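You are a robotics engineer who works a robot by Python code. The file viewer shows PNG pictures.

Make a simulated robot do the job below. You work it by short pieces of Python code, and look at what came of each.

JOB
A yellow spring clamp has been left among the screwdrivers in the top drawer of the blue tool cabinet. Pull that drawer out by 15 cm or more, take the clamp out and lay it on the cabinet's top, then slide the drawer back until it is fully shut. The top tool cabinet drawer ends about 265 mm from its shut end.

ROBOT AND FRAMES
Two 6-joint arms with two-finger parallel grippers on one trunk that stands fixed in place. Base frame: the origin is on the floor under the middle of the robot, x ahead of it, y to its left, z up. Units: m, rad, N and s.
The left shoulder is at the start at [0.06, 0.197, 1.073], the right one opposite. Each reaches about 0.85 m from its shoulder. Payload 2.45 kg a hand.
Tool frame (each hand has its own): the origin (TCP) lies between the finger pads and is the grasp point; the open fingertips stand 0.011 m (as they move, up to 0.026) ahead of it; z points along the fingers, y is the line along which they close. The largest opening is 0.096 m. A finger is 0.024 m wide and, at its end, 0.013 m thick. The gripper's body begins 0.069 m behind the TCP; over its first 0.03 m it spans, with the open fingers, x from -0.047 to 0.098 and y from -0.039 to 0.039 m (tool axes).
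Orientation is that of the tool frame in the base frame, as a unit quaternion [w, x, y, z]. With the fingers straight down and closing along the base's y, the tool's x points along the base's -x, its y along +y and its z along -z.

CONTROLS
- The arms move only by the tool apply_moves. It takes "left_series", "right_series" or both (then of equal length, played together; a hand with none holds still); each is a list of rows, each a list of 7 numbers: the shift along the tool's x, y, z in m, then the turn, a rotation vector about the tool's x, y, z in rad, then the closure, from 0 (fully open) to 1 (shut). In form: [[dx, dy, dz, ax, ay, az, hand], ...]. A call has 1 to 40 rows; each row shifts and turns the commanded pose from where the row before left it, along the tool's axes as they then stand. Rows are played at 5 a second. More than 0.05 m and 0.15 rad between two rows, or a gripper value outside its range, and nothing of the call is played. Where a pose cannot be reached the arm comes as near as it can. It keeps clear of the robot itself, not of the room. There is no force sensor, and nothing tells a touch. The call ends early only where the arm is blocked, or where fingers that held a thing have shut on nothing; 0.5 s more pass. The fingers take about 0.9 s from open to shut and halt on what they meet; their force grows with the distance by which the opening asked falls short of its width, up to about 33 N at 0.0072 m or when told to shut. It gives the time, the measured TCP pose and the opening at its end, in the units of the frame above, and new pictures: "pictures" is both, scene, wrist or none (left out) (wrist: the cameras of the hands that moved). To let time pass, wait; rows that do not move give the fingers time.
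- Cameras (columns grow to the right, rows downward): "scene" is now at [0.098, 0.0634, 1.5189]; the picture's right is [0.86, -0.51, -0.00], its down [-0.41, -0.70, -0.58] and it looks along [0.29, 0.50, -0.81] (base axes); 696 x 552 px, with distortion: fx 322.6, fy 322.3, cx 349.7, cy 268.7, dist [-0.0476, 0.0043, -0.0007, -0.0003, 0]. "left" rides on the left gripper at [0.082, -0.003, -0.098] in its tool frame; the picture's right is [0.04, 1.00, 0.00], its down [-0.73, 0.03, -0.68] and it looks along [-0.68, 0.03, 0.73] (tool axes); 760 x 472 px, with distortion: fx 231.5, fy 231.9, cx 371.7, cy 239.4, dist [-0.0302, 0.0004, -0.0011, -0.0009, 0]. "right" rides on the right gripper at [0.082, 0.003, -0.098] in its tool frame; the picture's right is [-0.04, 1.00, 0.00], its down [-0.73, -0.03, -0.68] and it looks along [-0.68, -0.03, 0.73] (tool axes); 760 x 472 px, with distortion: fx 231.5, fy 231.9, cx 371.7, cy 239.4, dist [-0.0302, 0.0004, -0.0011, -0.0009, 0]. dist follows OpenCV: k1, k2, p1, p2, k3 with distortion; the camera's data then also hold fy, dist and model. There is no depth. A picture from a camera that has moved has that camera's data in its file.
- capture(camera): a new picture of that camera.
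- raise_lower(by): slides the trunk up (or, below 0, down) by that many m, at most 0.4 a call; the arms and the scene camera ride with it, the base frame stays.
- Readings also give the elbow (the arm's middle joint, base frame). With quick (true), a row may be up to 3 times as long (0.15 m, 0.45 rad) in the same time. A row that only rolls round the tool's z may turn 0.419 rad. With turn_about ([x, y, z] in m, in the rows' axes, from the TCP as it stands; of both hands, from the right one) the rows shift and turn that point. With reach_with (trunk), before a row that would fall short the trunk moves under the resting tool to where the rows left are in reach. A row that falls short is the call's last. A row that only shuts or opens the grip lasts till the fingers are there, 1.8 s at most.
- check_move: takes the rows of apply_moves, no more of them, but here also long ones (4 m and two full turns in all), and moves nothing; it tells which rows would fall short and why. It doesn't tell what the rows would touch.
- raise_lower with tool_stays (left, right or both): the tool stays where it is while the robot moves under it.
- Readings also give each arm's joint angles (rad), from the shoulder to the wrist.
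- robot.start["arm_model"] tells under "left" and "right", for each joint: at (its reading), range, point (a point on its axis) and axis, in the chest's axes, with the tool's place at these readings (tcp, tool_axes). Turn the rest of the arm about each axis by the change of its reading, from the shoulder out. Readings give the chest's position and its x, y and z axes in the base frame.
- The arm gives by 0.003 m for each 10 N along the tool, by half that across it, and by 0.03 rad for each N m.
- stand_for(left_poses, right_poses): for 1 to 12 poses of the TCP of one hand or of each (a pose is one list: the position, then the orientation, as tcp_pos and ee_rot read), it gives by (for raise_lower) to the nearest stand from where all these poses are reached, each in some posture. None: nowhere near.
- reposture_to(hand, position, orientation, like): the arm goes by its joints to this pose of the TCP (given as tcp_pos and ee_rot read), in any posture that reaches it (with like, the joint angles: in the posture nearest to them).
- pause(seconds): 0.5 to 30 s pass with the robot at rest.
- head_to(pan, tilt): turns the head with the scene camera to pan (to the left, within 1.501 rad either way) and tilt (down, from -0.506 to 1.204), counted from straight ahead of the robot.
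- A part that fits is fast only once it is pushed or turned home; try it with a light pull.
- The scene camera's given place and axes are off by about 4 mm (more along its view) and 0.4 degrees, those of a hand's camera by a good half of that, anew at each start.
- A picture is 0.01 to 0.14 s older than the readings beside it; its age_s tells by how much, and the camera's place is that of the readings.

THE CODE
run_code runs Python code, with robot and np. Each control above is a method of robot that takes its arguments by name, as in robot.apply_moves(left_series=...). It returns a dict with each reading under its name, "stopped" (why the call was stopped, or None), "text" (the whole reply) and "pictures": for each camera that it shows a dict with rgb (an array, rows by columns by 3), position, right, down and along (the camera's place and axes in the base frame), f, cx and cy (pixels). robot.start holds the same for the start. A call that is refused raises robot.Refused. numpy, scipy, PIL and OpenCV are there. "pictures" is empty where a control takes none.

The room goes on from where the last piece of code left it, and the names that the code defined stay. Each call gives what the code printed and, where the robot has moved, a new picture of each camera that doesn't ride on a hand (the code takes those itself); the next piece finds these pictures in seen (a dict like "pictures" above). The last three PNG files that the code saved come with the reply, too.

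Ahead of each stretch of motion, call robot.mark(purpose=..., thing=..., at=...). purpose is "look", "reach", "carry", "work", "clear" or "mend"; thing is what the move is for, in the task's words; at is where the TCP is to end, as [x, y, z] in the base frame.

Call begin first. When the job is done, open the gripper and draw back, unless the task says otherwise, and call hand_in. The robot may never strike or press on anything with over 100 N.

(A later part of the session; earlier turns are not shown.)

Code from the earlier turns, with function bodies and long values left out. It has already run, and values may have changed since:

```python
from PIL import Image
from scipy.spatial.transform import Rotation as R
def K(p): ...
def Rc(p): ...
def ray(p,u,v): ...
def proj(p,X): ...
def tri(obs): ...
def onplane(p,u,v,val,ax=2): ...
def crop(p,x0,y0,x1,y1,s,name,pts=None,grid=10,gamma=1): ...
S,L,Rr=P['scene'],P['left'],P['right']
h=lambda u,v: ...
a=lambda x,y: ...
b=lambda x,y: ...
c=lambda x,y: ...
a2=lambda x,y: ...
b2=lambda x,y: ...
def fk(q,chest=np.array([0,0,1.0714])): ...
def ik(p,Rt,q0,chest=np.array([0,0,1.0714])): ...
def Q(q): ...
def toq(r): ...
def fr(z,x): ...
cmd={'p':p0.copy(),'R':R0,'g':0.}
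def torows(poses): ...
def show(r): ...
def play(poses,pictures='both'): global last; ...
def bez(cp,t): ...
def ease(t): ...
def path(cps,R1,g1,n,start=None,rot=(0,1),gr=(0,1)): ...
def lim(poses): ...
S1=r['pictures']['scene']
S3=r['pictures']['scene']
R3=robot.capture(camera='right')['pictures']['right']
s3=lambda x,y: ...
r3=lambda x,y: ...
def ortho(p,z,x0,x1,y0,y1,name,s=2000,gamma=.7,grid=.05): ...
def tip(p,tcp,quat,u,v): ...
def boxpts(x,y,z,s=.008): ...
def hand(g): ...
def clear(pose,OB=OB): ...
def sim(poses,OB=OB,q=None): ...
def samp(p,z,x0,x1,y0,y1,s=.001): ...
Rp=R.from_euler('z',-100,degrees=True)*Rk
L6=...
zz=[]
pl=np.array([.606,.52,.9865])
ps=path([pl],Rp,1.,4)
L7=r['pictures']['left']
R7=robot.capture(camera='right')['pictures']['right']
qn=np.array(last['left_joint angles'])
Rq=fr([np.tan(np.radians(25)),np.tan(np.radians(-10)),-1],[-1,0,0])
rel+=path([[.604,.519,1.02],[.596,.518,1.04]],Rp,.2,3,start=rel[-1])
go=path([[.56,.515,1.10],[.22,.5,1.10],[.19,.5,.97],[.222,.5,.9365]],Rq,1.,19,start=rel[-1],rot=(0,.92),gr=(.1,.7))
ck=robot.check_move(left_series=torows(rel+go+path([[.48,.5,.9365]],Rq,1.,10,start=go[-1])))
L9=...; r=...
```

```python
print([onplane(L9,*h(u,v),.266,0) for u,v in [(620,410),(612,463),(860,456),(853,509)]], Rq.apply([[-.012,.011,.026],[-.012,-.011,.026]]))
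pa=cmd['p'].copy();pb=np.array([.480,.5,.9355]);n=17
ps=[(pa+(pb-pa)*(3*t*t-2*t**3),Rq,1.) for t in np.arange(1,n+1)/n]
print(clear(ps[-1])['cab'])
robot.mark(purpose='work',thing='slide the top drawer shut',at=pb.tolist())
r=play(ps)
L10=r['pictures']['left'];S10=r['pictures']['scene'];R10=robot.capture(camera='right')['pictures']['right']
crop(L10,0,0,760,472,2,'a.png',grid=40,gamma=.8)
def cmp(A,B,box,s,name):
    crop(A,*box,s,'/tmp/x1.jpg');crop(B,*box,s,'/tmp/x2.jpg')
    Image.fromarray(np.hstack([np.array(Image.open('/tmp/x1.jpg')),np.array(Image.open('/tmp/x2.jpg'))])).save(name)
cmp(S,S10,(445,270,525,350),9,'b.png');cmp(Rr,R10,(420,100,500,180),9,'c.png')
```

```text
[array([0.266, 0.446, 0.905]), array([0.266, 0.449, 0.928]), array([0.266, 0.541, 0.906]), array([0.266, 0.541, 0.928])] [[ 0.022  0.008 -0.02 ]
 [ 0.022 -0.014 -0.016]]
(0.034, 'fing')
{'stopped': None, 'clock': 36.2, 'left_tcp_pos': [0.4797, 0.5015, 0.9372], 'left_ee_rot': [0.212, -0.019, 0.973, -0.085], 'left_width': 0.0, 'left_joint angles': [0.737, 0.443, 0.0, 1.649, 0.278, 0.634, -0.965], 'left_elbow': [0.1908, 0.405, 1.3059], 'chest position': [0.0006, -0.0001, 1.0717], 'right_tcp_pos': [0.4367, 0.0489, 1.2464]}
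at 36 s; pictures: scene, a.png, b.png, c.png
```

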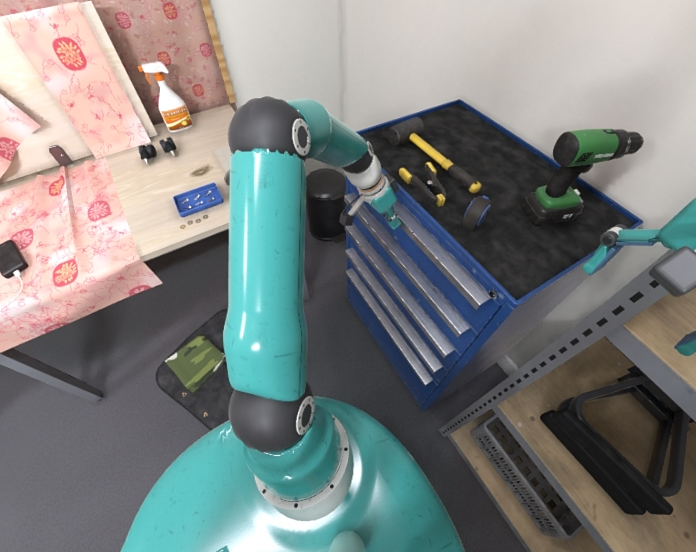

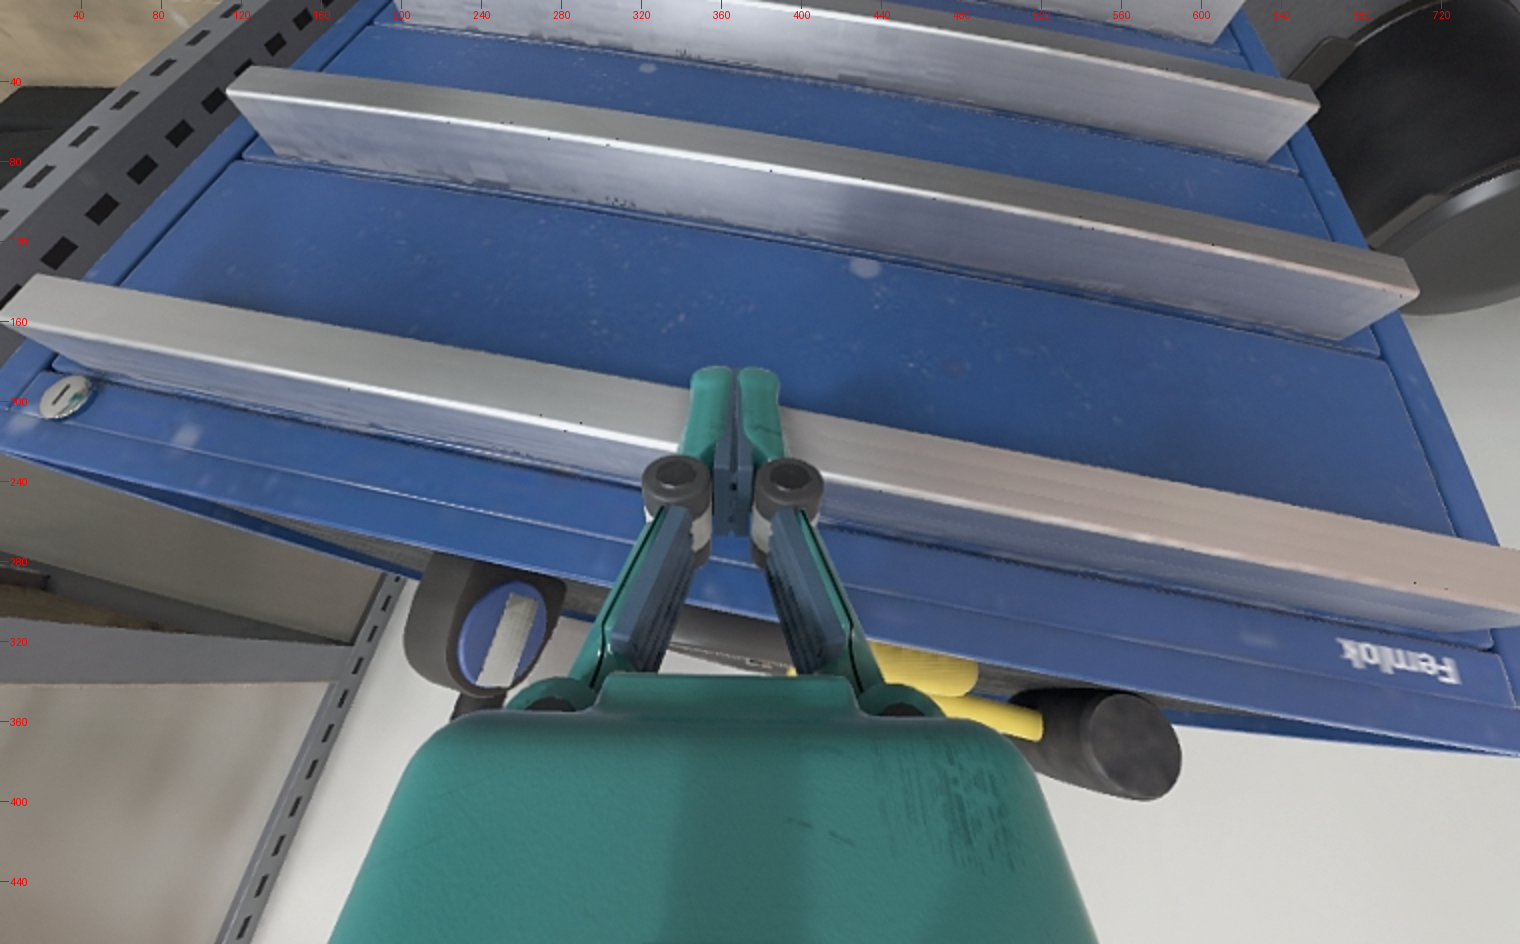

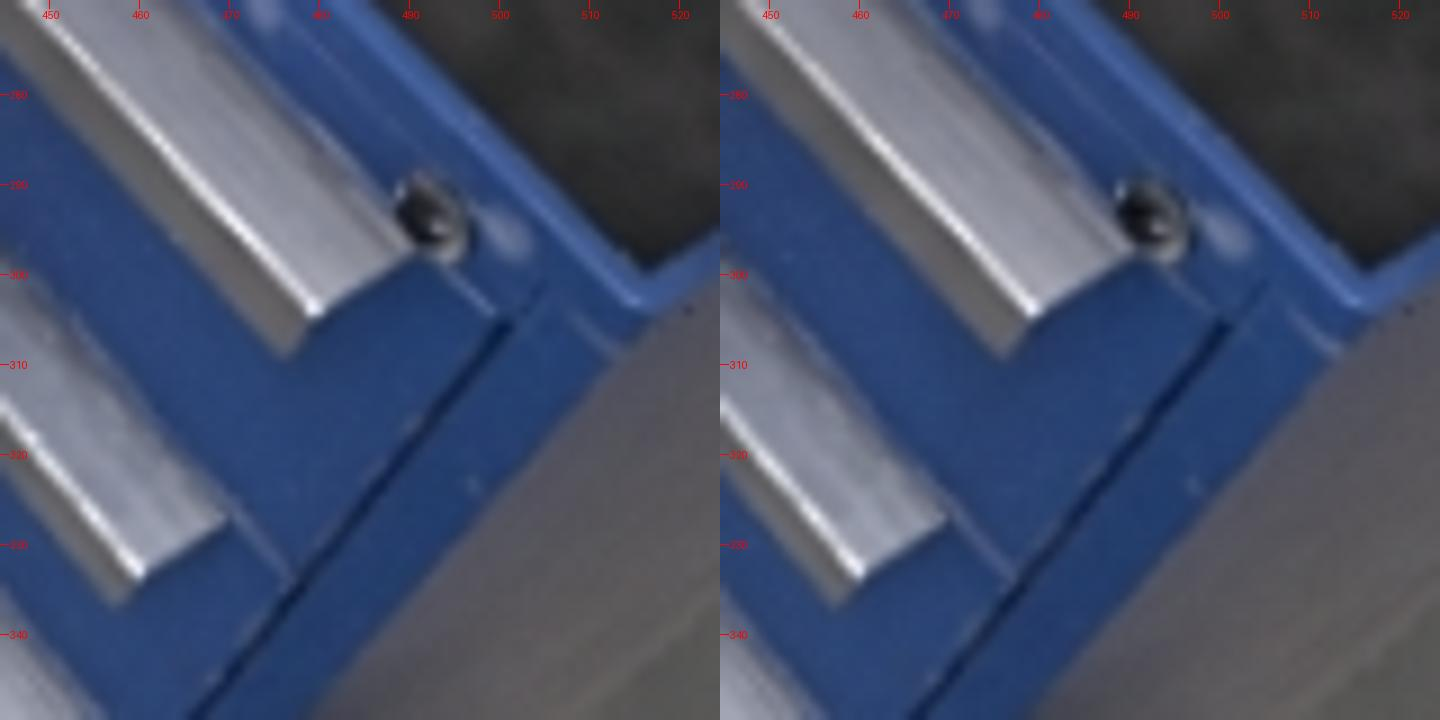

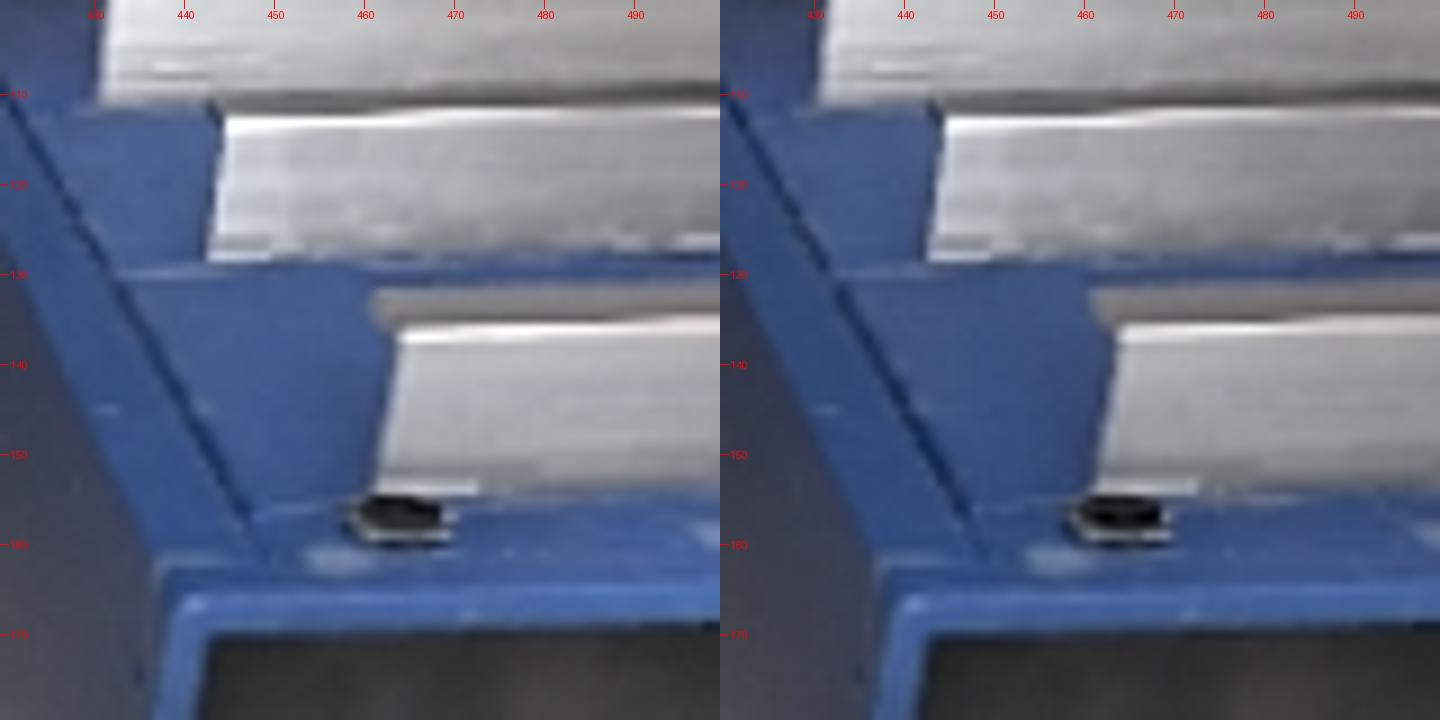

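```python
def shift(A,B,z,x0,x1,y0,y1):
    f=lambda p,d:samp(p,z,x0+d,x1+d-1e-6,y0,y1,.0005)
    ds=np.arange(-.004,.004,.0001);a_=f(A,0);return ds[np.argmax([(a_*f(B,d)).mean() for d in ds])]
def gap(Sx,Rx):
    for nm,(A,B) in {'scene':(S,Sx),'right':(Rr,Rx)}.items():
        print(nm,'top rail mm',round(1e3*shift(A,B,.931,.48,.52,.22,.38),2),'second rail mm',round(1e3*shift(A,B,.786,.48,.52,.22,.38),2))
gap(S10,R10)
```

```text
scene top rail mm -0.5 second rail mm -0.1
right top rail mm -0.9 second rail mm -0.4
at 36 s; pictures: none, as the robot has not moved
```

```python
robot.mark(purpose='work',thing='press the top drawer fully shut',at=[.483,.5,.9355])
r=play(path([[.483,.5,.9355]],Rq,1.,2))
gap(r['pictures']['scene'],robot.capture(camera='right')['pictures']['right'])
robot.mark(purpose='clear',thing='top drawer',at=[.36,.49,1.03])
r=play(path([[.41,.5,.95],[.36,.49,1.03]],Rq,0.,8,gr=(.15,1)))
S11=r['pictures']['scene'];R11=robot.capture(camera='right')['pictures']['right'];gap(S11,R11)
cmp(S1,S11,(330,80,660,420),2,'b.png');crop(r['pictures']['left'],0,0,760,472,2,'a.png',grid=40);crop(R11,380,40,760,340,4,'c.png',grid=20)
```

```text
{'stopped': None, 'clock': 37.1, 'left_tcp_pos': [0.4812, 0.4995, 0.9374], 'left_ee_rot': [0.213, -0.018, 0.973, -0.085], 'left_width': 0.0, 'left_joint angles': [0.733, 0.447, 0.0, 1.644, 0.276, 0.634, -0.962], 'left_elbow': [0.1912, 0.4064, 1.3004], 'chest position': [0.0005, -0.0002, 1.0717], 'right_tcp_pos': [0.4366, 0.0488, 1.2464]}
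scene top rail mm -0.5 second rail mm -0.1
right top rail mm -0.9 second rail mm -0.4
{'stopped': None, 'clock': 39.0, 'left_tcp_pos': [0.3577, 0.4905, 1.0317], 'left_ee_rot': [0.214, -0.018, 0.973, -0.084], 'left_width': 0.0962, 'left_joint angles': [0.89, 0.038, 0.0, 1.909, 0.314, 0.81, -1.103], 'left_elbow': [0.0913, 0.3483, 1.3722], 'chest position': [0.0003, -0.0002, 1.0717], 'right_tcp_pos': [0.4364, 0.0487, 1.2464]}
scene top rail mm -0.5 second rail mm -0.1
right top rail mm -0.7 second rail mm -0.2
at 39 s; pictures: scene, b.png, a.png, c.png
```

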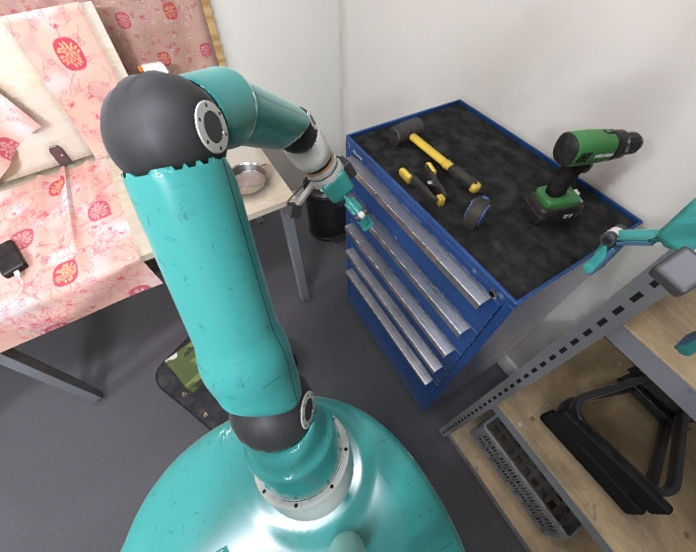

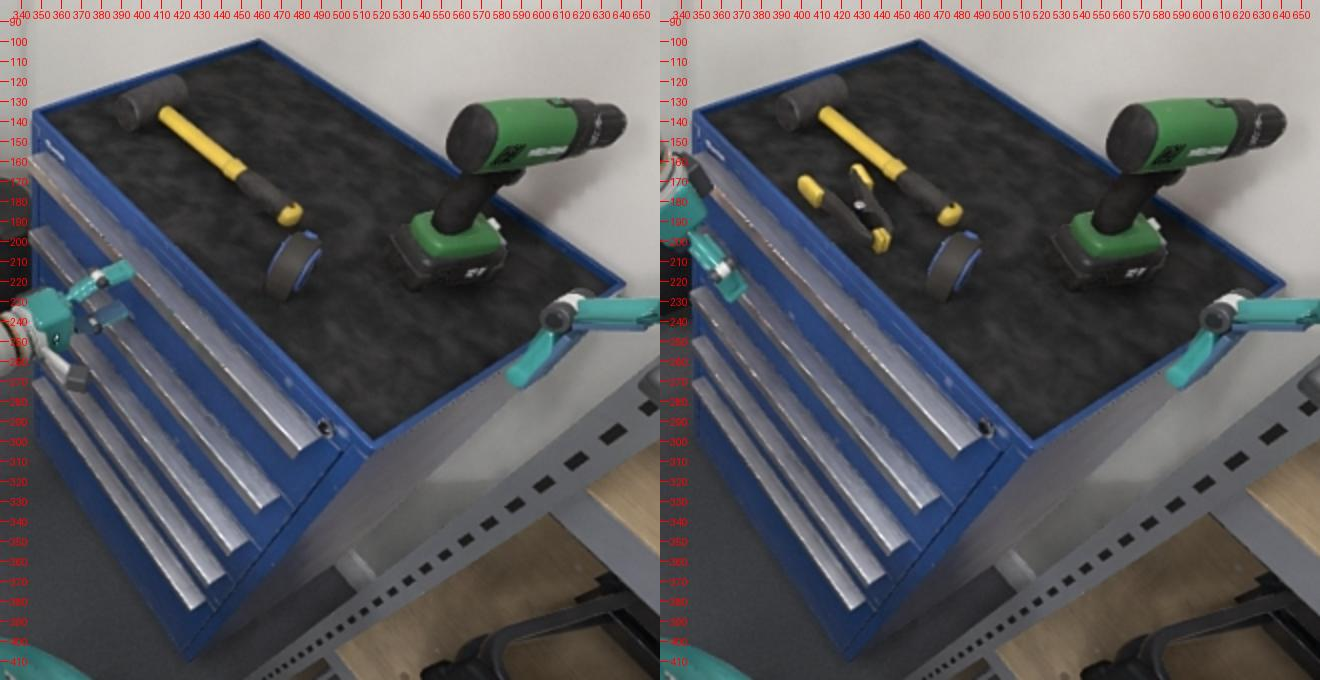

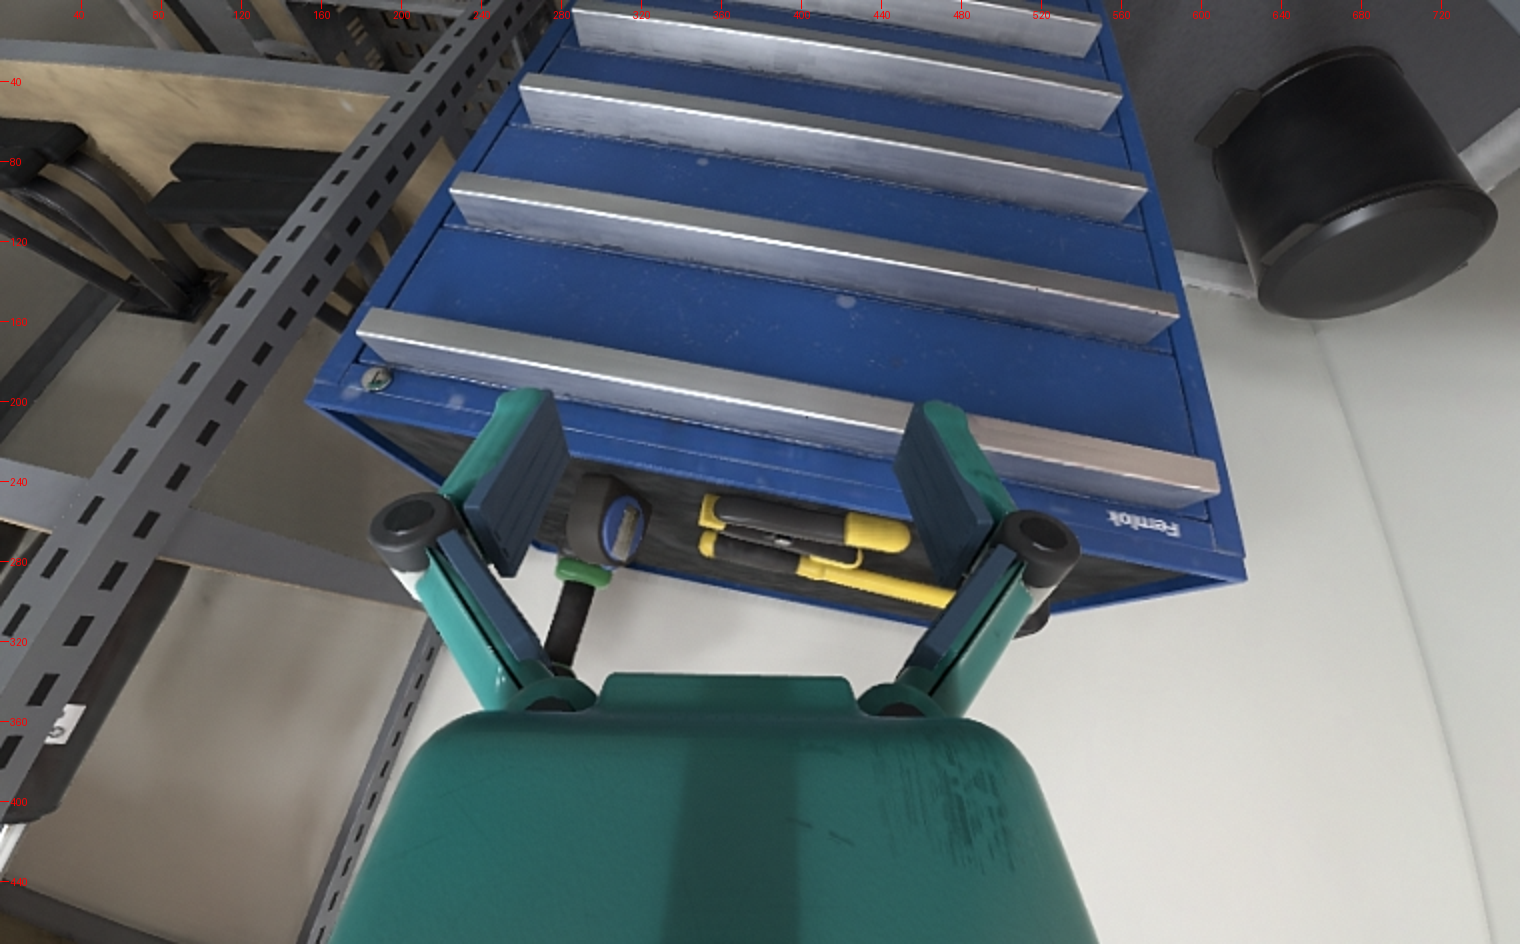

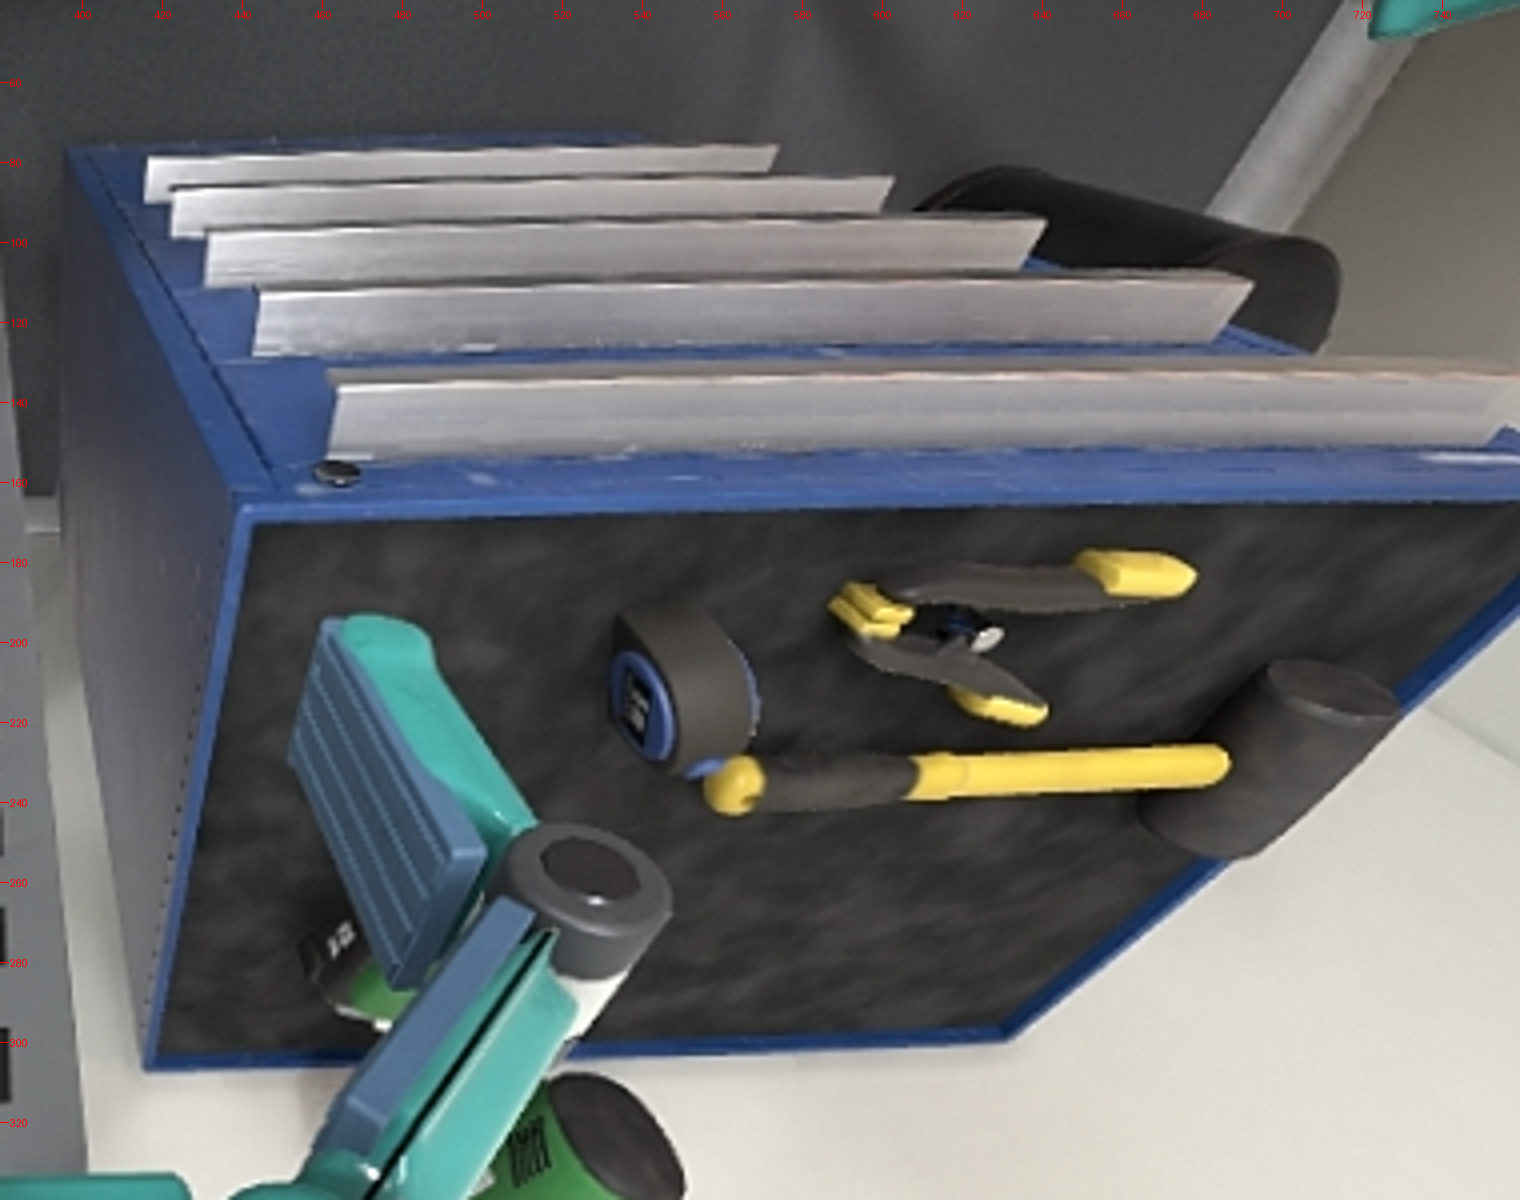

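Request:
hand_in()

```text
Handed in.
```

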